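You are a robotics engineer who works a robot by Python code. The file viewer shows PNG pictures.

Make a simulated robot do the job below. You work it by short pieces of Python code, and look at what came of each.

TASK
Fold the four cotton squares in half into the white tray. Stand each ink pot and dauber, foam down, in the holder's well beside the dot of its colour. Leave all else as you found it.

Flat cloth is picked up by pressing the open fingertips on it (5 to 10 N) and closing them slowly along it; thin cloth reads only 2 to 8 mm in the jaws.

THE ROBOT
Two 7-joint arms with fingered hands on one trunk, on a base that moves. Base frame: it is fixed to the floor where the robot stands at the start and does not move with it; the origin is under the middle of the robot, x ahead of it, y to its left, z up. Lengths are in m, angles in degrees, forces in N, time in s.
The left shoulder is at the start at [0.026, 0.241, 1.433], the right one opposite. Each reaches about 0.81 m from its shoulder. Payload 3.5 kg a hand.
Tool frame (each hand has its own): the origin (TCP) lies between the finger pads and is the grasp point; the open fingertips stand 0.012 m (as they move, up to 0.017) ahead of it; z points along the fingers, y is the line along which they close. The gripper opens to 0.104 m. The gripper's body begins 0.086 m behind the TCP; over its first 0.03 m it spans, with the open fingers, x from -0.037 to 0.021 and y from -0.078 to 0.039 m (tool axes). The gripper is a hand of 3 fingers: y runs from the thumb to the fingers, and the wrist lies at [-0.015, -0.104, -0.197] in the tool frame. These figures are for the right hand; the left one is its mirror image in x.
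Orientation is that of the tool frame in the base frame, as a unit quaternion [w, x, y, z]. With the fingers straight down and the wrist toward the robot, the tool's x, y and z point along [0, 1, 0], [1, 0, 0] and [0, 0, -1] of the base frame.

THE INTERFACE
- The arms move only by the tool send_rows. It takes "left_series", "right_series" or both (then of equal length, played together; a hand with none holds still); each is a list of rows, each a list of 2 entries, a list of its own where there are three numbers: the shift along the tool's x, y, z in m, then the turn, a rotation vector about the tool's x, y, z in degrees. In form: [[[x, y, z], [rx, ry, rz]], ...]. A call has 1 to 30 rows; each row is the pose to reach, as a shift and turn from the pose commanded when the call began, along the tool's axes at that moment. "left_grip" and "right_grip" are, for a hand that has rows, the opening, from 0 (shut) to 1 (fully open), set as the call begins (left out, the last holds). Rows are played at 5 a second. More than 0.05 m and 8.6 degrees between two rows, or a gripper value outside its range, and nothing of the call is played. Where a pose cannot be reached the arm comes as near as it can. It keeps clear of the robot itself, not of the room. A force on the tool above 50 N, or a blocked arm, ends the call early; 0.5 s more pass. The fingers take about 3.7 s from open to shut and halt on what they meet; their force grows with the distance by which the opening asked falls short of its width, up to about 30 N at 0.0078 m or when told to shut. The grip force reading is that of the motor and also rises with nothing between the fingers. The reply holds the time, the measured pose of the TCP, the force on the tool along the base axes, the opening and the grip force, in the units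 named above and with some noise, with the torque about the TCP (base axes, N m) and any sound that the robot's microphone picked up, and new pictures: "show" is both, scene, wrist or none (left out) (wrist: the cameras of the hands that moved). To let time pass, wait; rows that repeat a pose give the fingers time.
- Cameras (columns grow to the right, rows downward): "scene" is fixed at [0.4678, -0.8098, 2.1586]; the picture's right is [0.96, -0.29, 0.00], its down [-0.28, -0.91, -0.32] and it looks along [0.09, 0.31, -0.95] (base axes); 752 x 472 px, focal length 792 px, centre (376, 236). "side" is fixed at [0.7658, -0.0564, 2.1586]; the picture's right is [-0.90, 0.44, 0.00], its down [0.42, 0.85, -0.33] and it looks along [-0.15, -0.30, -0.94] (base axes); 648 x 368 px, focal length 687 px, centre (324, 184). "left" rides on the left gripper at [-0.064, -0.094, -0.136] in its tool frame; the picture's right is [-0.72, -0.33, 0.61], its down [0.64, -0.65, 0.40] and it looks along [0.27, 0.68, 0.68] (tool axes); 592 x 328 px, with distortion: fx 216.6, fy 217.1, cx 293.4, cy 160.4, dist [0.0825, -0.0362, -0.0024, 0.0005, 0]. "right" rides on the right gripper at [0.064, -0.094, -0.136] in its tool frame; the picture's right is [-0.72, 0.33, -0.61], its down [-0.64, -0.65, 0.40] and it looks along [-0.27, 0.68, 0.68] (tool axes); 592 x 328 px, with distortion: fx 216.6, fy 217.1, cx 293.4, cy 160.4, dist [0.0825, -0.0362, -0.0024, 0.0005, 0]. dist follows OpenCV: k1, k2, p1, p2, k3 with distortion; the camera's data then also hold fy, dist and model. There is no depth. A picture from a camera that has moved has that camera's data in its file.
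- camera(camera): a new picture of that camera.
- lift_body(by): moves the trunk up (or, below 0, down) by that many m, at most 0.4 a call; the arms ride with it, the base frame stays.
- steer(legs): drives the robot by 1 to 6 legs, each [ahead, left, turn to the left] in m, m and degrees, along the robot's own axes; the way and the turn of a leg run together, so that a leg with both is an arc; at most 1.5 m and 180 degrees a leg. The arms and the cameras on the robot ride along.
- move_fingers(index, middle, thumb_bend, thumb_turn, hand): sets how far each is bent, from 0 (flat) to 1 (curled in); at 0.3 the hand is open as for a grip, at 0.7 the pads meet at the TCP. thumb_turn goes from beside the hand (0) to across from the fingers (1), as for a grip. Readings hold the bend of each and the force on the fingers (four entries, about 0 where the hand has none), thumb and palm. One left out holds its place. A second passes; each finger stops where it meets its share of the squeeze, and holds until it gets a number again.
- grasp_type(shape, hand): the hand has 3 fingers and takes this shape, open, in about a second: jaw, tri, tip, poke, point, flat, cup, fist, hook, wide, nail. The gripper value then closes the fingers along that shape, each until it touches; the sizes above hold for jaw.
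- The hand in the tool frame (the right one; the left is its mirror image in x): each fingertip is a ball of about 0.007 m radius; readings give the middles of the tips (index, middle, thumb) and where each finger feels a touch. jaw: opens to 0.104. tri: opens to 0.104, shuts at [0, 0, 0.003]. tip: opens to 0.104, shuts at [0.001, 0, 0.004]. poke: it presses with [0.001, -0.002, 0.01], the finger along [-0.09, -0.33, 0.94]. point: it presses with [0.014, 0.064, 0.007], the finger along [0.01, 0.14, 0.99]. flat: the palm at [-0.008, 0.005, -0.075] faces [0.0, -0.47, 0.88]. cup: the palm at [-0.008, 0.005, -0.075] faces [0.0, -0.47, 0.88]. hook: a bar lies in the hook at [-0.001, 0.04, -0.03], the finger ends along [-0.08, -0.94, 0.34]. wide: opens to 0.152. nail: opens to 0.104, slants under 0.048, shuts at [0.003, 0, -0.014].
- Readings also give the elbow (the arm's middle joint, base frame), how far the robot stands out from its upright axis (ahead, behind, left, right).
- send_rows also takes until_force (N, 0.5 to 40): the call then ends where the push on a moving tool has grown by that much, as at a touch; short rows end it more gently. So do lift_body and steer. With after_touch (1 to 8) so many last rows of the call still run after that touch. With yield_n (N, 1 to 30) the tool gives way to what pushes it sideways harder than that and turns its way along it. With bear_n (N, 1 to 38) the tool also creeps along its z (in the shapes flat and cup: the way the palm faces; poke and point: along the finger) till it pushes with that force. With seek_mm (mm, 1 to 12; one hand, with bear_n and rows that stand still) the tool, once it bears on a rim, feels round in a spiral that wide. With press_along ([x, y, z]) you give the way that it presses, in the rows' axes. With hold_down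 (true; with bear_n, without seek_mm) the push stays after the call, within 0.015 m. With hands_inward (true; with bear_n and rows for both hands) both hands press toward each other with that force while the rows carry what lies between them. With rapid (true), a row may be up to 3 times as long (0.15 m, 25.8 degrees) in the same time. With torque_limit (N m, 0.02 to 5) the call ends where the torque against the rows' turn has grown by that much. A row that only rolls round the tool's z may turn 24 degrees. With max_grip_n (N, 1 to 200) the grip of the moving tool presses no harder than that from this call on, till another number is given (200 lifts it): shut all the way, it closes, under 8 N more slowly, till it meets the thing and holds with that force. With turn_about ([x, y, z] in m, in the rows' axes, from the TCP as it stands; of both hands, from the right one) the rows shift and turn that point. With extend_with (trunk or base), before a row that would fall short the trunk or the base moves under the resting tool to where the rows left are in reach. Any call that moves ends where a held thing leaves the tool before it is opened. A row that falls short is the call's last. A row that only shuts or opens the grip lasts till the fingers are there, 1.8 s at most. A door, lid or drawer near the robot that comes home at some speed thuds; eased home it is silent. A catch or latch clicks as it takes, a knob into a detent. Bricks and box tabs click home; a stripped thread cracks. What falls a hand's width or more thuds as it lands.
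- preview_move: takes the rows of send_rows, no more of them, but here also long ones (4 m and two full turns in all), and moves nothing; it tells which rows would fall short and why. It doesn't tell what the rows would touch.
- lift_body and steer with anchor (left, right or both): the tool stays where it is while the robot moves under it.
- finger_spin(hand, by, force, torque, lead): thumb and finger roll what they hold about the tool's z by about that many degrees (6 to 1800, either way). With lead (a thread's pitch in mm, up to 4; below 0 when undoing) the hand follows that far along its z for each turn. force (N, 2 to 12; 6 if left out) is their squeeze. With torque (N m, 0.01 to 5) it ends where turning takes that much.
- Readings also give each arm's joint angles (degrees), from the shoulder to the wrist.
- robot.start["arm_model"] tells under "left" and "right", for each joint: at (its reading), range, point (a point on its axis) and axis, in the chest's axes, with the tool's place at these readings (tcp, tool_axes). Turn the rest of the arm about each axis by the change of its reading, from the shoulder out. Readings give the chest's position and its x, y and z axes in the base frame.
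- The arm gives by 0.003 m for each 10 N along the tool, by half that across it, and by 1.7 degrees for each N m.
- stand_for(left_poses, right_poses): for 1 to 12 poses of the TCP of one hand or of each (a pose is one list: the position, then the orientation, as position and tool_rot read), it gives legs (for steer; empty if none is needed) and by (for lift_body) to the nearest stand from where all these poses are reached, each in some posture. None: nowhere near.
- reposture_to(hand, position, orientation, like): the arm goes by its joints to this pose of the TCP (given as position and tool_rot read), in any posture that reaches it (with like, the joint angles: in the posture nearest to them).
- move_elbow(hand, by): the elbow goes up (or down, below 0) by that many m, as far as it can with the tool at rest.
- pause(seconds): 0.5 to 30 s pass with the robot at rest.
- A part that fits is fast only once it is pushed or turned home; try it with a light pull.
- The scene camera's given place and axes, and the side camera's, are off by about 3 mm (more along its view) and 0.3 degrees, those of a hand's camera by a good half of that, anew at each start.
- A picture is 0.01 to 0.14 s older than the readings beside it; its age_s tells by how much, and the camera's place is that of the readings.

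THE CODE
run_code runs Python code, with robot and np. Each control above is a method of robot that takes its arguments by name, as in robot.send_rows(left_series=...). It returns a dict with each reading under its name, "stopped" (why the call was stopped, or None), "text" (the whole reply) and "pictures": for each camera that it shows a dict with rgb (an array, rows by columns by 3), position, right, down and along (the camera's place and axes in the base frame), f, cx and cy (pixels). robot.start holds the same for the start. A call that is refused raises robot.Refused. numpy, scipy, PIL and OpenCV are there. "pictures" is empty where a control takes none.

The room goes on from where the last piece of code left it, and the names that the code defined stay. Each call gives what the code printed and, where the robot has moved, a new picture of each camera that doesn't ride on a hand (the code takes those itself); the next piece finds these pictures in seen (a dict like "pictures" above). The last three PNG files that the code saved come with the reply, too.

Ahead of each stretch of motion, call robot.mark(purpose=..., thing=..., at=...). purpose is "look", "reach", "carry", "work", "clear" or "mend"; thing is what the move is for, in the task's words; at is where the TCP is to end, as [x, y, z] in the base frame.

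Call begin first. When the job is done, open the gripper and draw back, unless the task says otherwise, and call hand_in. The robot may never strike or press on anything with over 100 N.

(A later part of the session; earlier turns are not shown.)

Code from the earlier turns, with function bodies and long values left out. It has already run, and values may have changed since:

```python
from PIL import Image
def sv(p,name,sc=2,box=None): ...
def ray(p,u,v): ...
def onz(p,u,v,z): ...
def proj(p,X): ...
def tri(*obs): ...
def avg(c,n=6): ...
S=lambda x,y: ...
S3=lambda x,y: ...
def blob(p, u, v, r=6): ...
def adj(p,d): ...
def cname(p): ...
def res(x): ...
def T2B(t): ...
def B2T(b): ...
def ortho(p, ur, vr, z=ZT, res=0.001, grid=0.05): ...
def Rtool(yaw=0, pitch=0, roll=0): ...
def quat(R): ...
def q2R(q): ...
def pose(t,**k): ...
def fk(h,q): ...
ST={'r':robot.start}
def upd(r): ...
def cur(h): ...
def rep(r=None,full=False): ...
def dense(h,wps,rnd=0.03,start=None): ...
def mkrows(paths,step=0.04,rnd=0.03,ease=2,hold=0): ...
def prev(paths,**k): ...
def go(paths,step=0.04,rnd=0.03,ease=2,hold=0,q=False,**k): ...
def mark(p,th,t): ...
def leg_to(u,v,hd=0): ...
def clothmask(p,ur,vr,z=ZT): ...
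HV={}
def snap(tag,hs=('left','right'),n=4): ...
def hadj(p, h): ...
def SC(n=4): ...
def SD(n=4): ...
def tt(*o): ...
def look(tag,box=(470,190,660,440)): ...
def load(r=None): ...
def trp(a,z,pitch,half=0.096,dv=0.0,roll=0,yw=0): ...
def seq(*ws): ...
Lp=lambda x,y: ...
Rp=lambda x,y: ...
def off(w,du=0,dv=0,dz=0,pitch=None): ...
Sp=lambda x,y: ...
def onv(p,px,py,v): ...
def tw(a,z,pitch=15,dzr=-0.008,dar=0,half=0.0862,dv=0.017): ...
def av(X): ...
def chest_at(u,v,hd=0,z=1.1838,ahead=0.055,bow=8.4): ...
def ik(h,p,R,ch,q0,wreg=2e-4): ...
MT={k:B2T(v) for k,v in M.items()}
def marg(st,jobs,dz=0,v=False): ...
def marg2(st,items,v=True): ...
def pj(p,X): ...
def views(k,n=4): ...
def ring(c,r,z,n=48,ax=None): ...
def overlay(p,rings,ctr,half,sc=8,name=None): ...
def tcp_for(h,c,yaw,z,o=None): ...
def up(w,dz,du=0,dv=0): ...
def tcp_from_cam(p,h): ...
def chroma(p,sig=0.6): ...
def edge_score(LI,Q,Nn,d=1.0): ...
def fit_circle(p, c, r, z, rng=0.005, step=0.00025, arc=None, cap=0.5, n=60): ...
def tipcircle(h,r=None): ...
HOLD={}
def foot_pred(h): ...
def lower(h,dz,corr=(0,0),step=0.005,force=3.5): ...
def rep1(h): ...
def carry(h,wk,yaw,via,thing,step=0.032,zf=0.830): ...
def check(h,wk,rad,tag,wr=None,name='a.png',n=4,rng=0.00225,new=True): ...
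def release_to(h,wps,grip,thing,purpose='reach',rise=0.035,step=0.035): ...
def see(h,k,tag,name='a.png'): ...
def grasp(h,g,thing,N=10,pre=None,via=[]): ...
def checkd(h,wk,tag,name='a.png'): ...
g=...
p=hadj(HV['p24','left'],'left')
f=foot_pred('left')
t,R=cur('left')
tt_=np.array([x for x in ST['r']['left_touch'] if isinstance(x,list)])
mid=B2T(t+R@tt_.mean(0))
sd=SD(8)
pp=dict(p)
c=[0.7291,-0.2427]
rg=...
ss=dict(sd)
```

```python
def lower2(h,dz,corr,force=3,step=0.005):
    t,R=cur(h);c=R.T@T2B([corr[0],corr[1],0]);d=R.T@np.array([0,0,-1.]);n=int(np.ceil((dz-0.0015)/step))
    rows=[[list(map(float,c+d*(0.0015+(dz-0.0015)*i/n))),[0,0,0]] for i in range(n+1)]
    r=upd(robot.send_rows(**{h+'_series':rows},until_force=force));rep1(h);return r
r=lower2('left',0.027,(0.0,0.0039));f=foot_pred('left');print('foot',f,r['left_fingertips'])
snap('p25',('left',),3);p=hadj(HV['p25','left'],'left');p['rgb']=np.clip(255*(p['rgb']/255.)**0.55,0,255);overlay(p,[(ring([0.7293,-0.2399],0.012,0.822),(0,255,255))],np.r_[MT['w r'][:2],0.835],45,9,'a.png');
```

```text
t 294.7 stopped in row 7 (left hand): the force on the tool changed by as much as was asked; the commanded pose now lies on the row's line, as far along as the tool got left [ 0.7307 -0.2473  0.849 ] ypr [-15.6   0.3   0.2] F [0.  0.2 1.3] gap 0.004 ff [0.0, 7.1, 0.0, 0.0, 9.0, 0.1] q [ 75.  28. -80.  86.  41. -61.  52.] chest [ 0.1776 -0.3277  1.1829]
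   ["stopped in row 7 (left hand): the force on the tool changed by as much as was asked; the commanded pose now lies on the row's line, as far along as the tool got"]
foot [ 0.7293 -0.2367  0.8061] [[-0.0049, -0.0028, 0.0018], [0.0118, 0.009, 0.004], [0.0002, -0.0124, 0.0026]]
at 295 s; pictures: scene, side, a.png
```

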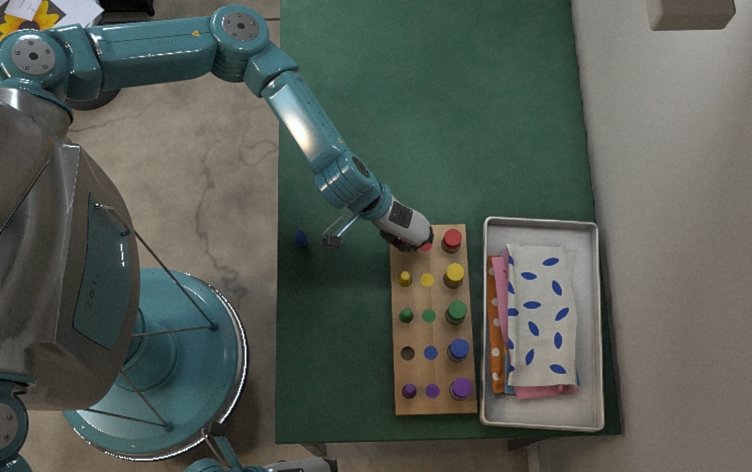

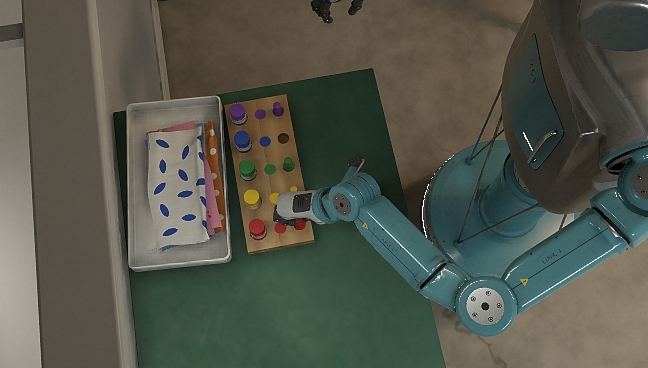

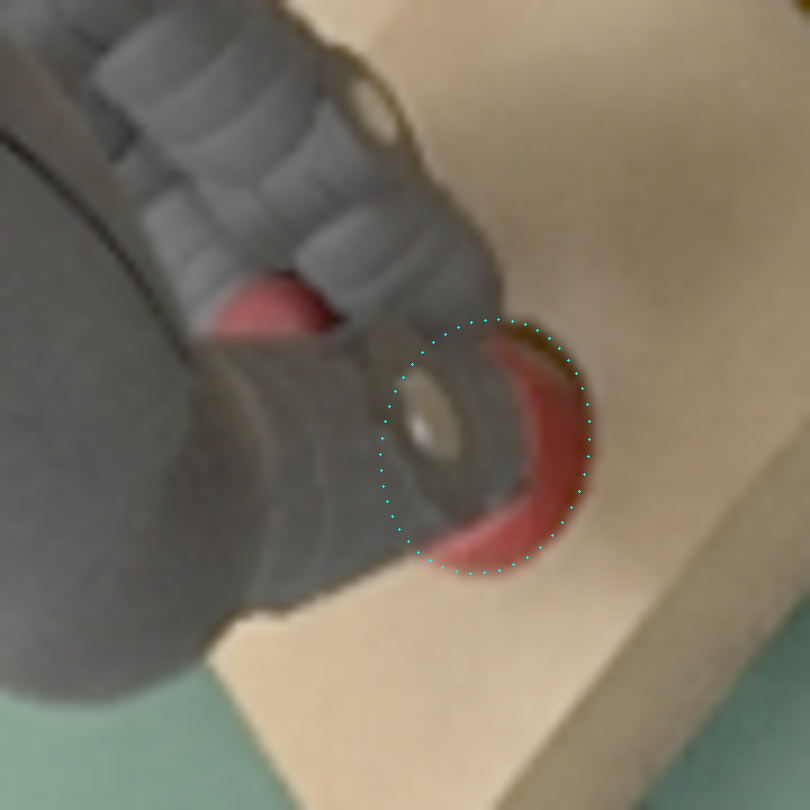

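```python
g=tcp_for('left',MT['d b'],-28,0.843,(0.0010,0.0))
r=release_to('left',[up(g,0.054,0.012),up(g,0.030)],0.33,'blue dauber',step=0.032,rise=0.038)
if r: c1,c2=see('left','d b','p26')
```

```text
t 298.3 None left [ 0.5487 -0.2223  0.8736] ypr [-28.1   0.2  -0.1] F [0.  0.3 0.2] gap 0.0348 ff [0.1, 0.1, 0.0, 0.0, 0.0, 0.1] q [ 68.  49. -82. 132.  34. -72.  60.] chest [ 0.1778 -0.3275  1.1826]
d b [ 0.5486 -0.2233] top [ 0.5481 -0.221 ] 0.486 foot [ 0.5483 -0.2225] 0.42
at 298 s; pictures: scene, side, a.png
```

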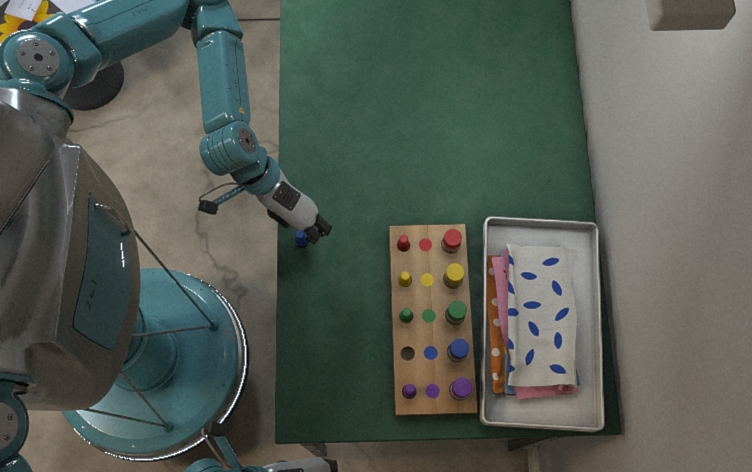

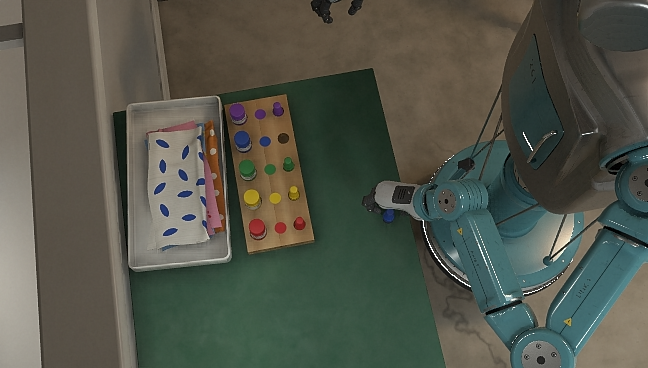

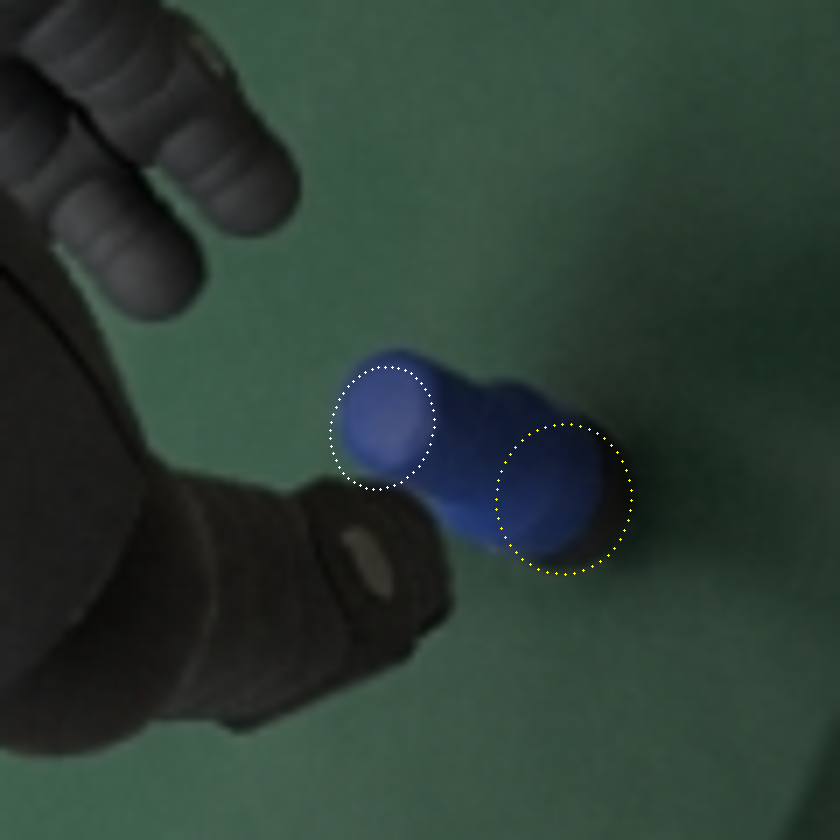

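```python
MT['d b'][:2]=[0.5486,-0.2230];g=tcp_for('left',MT['d b'],-28,0.843,(0.0010,0.0))
if grasp('left',g,'blue dauber',N=9,pre=0.29):
    w=tcp_for('left',MT['w b'],-32,0.872,HOLD['left']['o'])
    r=carry('left','w b',-32,[up(g,0.028),up(g,0.052,0.03,-0.04),up(w,0.028,-0.045,0.03)],'blue dauber',step=0.03,zf=0.829)
    if r: c,cw=checkd('left','w b','p27')
```

```text
t 300.0 None left [ 0.5484 -0.2242  0.8428] ypr [-28.2  -0.3  -0.2] F [0.1 0.7 0.3] gap 0.0304 ff [0.0, 0.0, 0.0, 0.1, 0.0, 0.0] q [ 66.  48. -85. 129.  30. -68.  61.] chest [ 0.1777 -0.3275  1.1832]
t 301.6 None left [ 0.5484 -0.2239  0.8428] ypr [-28.2  -0.3  -0.2] F [0.  0.3 0.2] gap 0.0056 ff [4.3, 2.6, 0.0, 0.0, 6.5, 0.1] q [ 66.  48. -85. 129.  30. -68.  61.] chest [ 0.1777 -0.3276  1.1832]
  tips [[-0.0069, 0.01, 0.0038], [0.0116, 0.0095, 0.0044], [0.0005, -0.0132, 0.0027]] touch [[-0.0026, 0.0069, 0.0038], [0.0066, 0.0065, 0.0046], [0.0016, -0.0088, 0.0029]] [0.0021 0.0001] 0.0064
t 304.6 None left [ 0.7274 -0.4345  0.8716] ypr [-31.8   0.2   0.4] F [0.  0.3 0. ] gap 0.0072 ff [7.5, 4.7, 0.1, 0.0, 8.7, 0.0] q [ 79.  -2. -80.  59.  47. -57.  36.] chest [ 0.1776 -0.3276  1.1834]
   (array([ 0.0026, -0.0002]), 0.0062)
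foot pred [ 0.7289 -0.4326  0.8288] collar fit [ 0.7284 -0.4321] 0.476 | well [ 0.7292 -0.4324] fit [ 0.7287 -0.4324] 0.882 corr [ 0.0003 -0.0003]
at 305 s; pictures: scene, side, a.png
```

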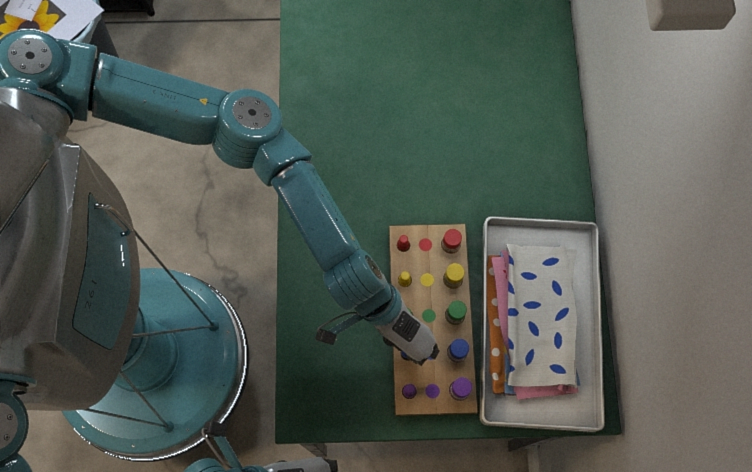

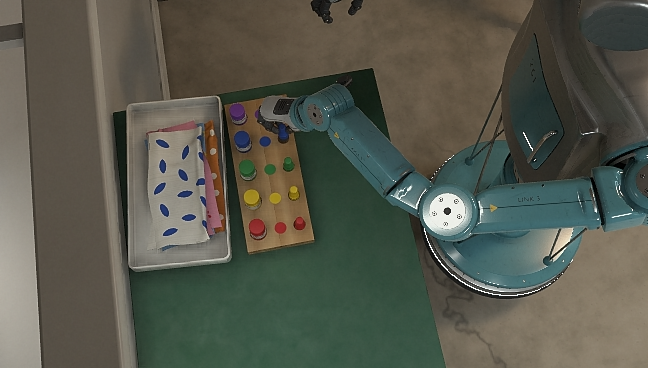

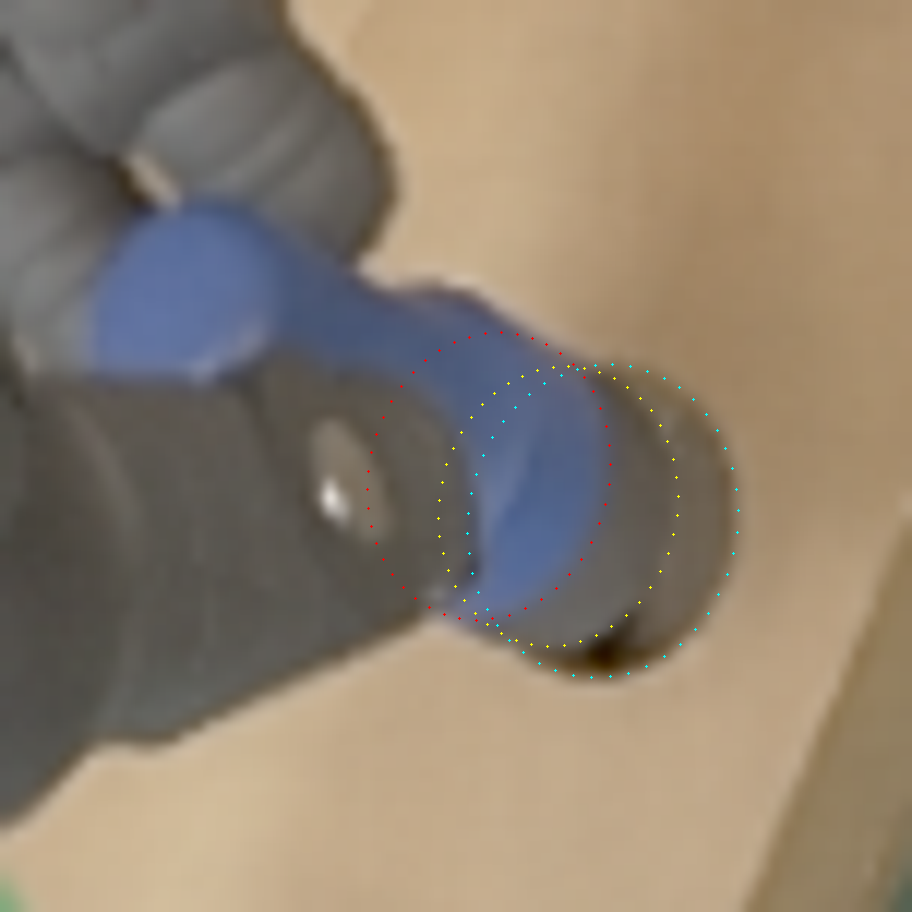

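```python
r=lower('left',0.027,corr=(0.0003,-0.0002),force=3);f=foot_pred('left');print('foot',f)
if f[2]<0.808:
    r=release_to('left',[((0.585,-0.10,0.96),Rtool(-10))],0.40,'blue dauber','clear',step=0.04,rise=0.045)
    sc=SC(8);sd=SD(8)
    sv(sc,'a.png',4.5,(375,205,625,440));sv(sd,'b.png',5,(115,80,330,285))
    for k,wk in[(a+c_,b+c_) for a,b in(('pot ','W '),('d ','w ')) for c_ in'rygbp']:
        pot=k.startswith('pot');rt,zt=(0.015,0.863) if pot else (0.0075,0.855)
        a_,s1=fit_circle(sc,MT[wk],rt,zt,rng=0.005,cap=1.0);b_,s2=fit_circle(sd,MT[wk],rt,zt,rng=0.005,cap=1.0)
        X=tt((sc,*pj(sc,T2B(np.r_[a_,zt]))[0]),(sd,*pj(sd,T2B(np.r_[b_,zt]))[0]))
        print(k,'top',X[0],'off well mm',np.round((X[0][:2]-MT[wk][:2])*1000,1))
```

```text
t 306.5 stopped in row 6 (left hand): the force on the tool changed by as much as was asked; the commanded pose now lies on the row's line, as far along as the tool got left [ 0.728  -0.4346  0.8483] ypr [-31.8   0.2   0.4] F [0.1 0.5 0.9] gap 0.0076 ff [7.6, 5.0, 0.0, 0.0, 9.2, 0.0] q [ 79.  -2. -86.  56.  49. -53.  38.] chest [ 0.1776 -0.3276  1.1829]
   ["stopped in row 6 (left hand): the force on the tool changed by as much as was asked; the commanded pose now lies on the row's line, as far along as the tool got"]
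foot [ 0.7294 -0.4326  0.8055]
t 311.1 None left [ 0.5862 -0.0993  0.96  ] ypr [-10.4  -0.3  -0.3] F [-0.2  0.4 -0.1] gap 0.04 ff [0.0, 0.1, 0.0, 0.1, 0.0, 0.0] q [ 82.  69. -77. 133.  53. -72.  60.] chest [ 0.1777 -0.3277  1.1831]
pot r top [ 0.8137 -0.2412  0.8623] off well mm [ 0.4 -0.6]
pot y top [ 0.8138 -0.3031  0.8628] off well mm [0.5 1.8]
pot g top [ 0.8139 -0.3677  0.8619] off well mm [0.4 0.9]
pot b top [ 0.8137 -0.4325  0.8619] off well mm [0.7 0.1]
pot p top [ 0.8137 -0.4968  0.8669] off well mm [ 0.8 -0.1]
d r top [ 0.7294 -0.239   0.8544] off well mm [-0.2  1.4]
d y top [ 0.7287 -0.3051  0.8529] off well mm [-0.8 -0.7]
d g top [ 0.7292 -0.3682  0.8536] off well mm [-0.1  0.3]
d b top [ 0.7287 -0.4322  0.8535] off well mm [-0.5  0.2]
d p top [ 0.7297 -0.4952  0.8534] off well mm [0.9 1.4]
at 311 s; pictures: scene, side, a.png, b.png
```

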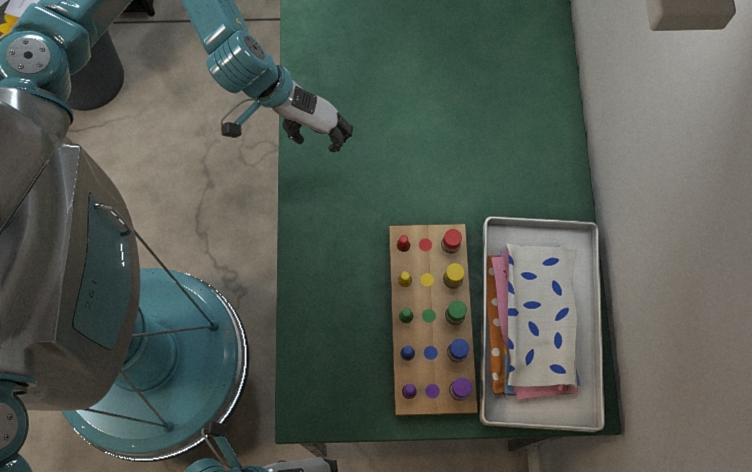

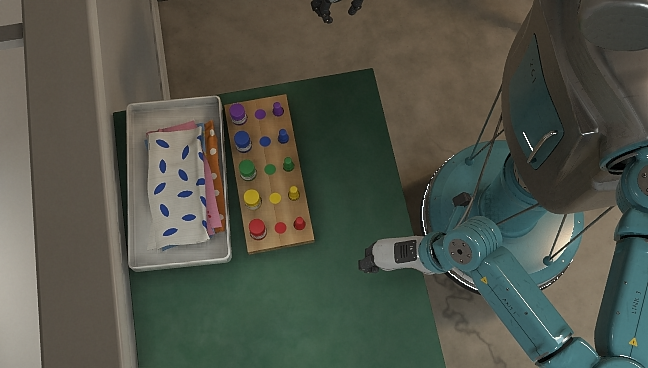

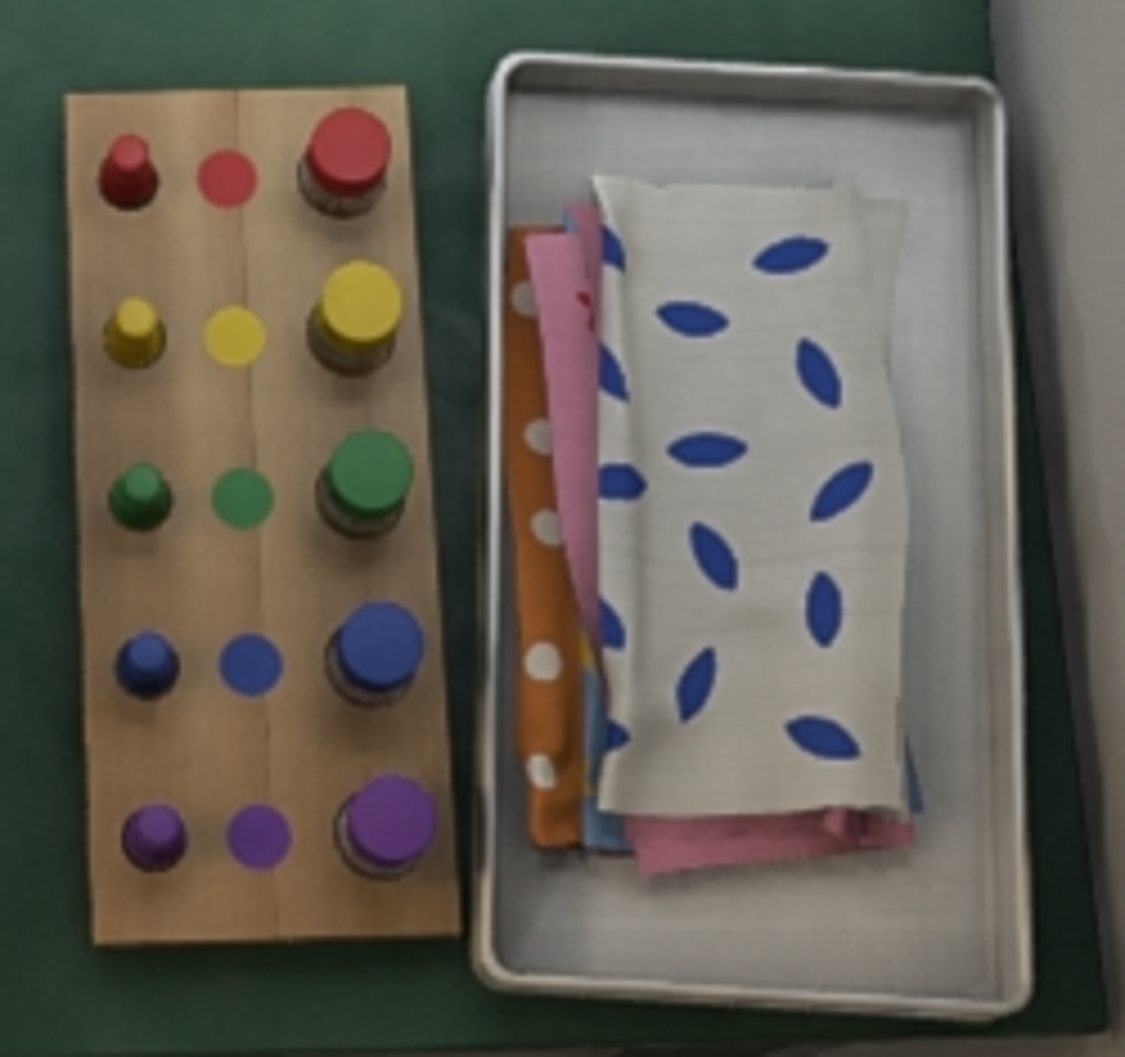

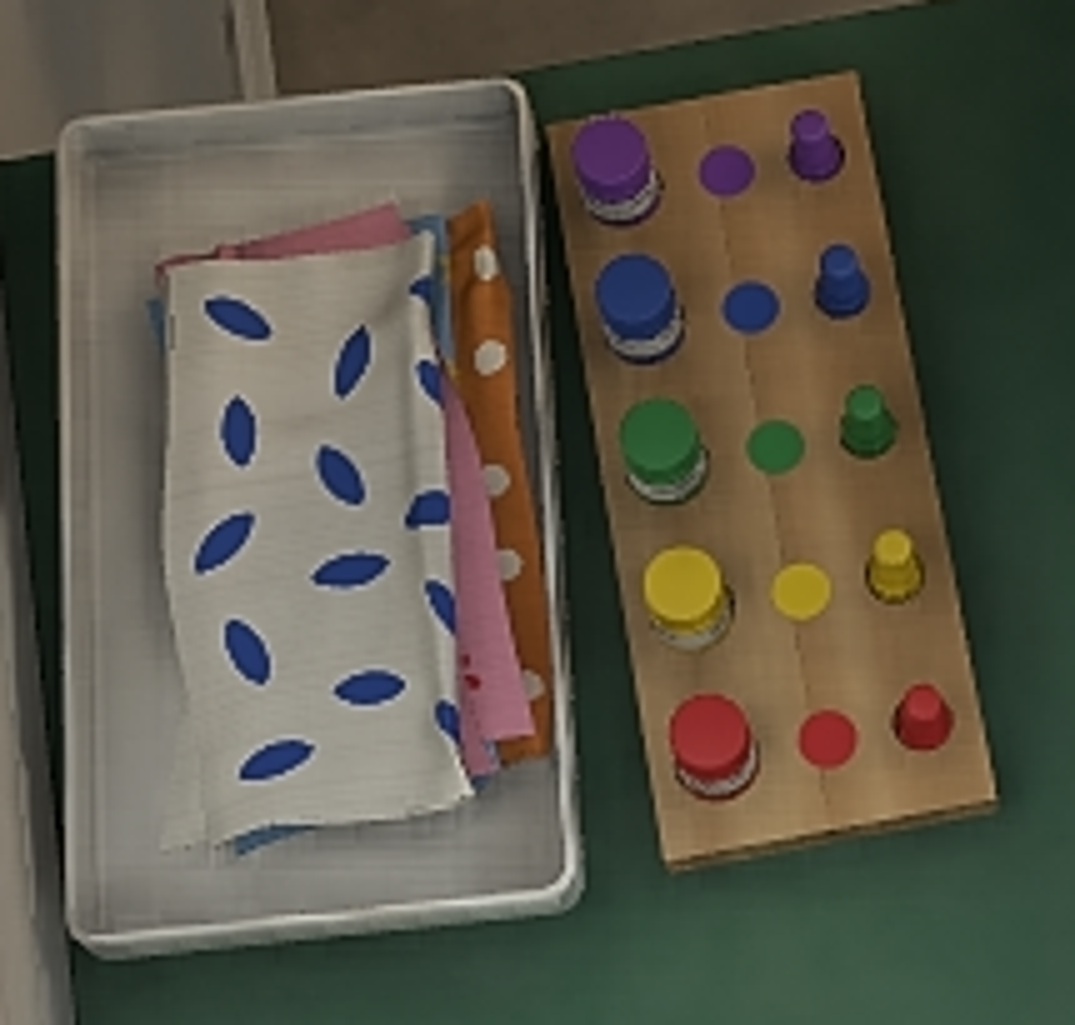

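```python
ims=[]
for tag,h in(('p27','left'),('p21','right'),('p22','right')):
    p=hadj(HV[tag,h],h);p['rgb']=np.clip(255*(p['rgb']/255.)**0.6,0,255)
    ims.append(overlay(p,[(ring(MT[k],0.015,0.862,36),(255,255,0)) for k in('W p','W b')],np.r_[MT['W p'][:2],0.85],40,6))
rr=robot.camera(camera='right');snap('fin',('left','right'),4)
for h in('left','right'):
    p=hadj(HV['fin',h],h);p['rgb']=np.clip(255*(p['rgb']/255.)**0.6,0,255)
    ims.append(overlay(p,[(ring(MT[k],0.015,0.862,24),(255,255,0)) for k in('W p','W b','W g')],np.r_[MT['W p'][:2],0.85],30,8))
s2=dict(sd);s2['rgb']=np.clip(255*(sd['rgb']/255.)**0.6,0,255)
ims.append(overlay(s2,[(ring(MT[k],0.015,0.862,24),(255,255,0)) for k in('W p','W b','W g')],np.r_[0.813,-0.465,0.85],30,8))
Image.fromarray(np.vstack([np.hstack(ims[:3]),np.hstack(ims[3:])])).save('a.png')
```

```text
at 311 s; pictures: a.png
```

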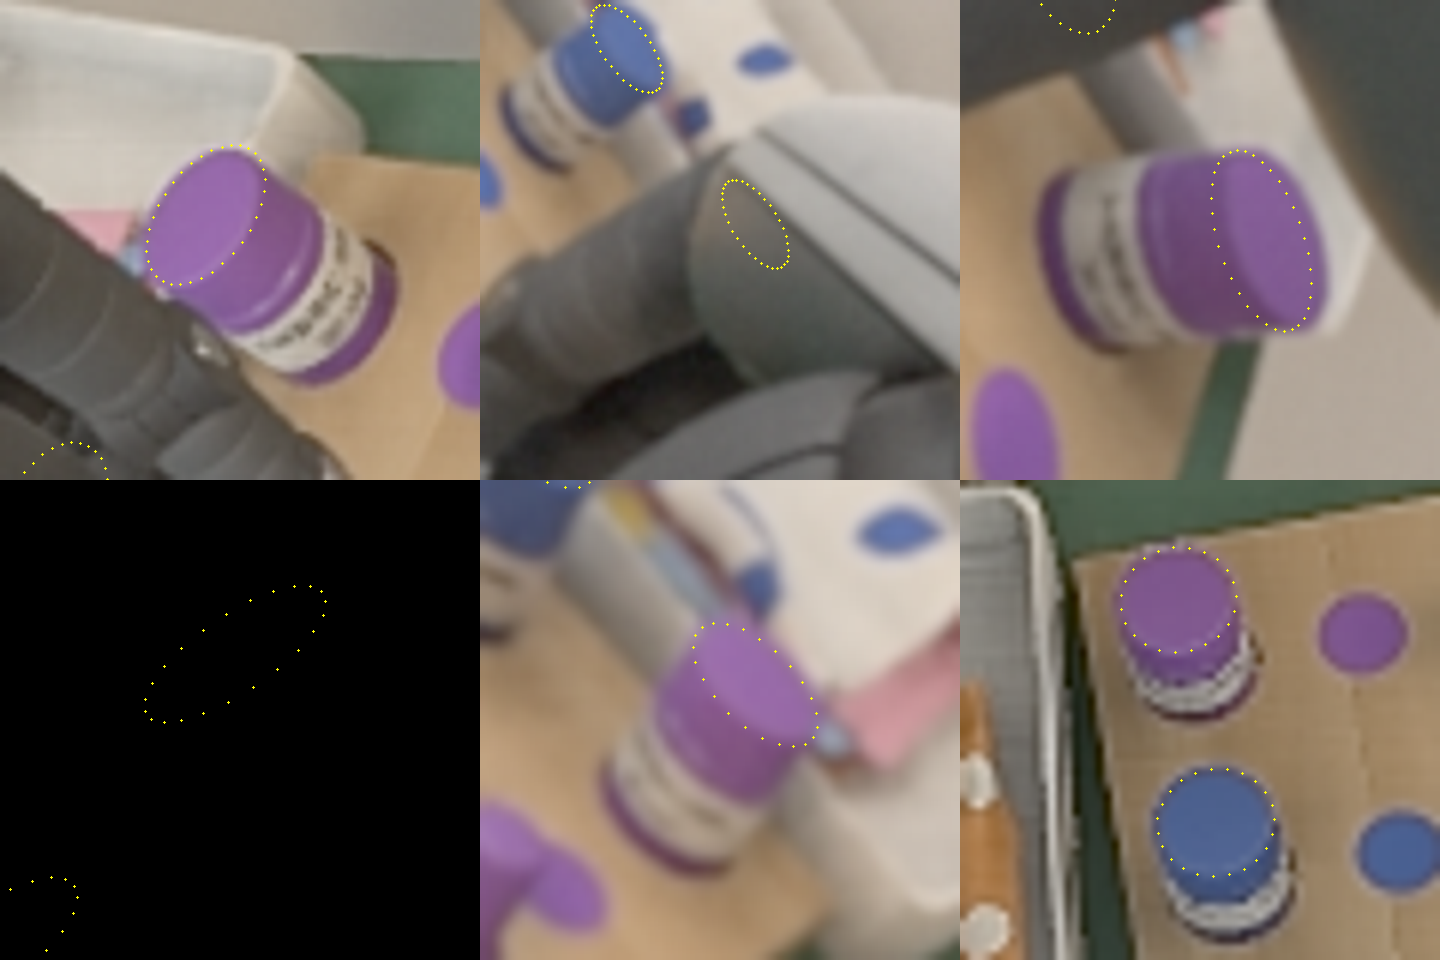

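Request:
hand_in()

```text
Handed in.
```

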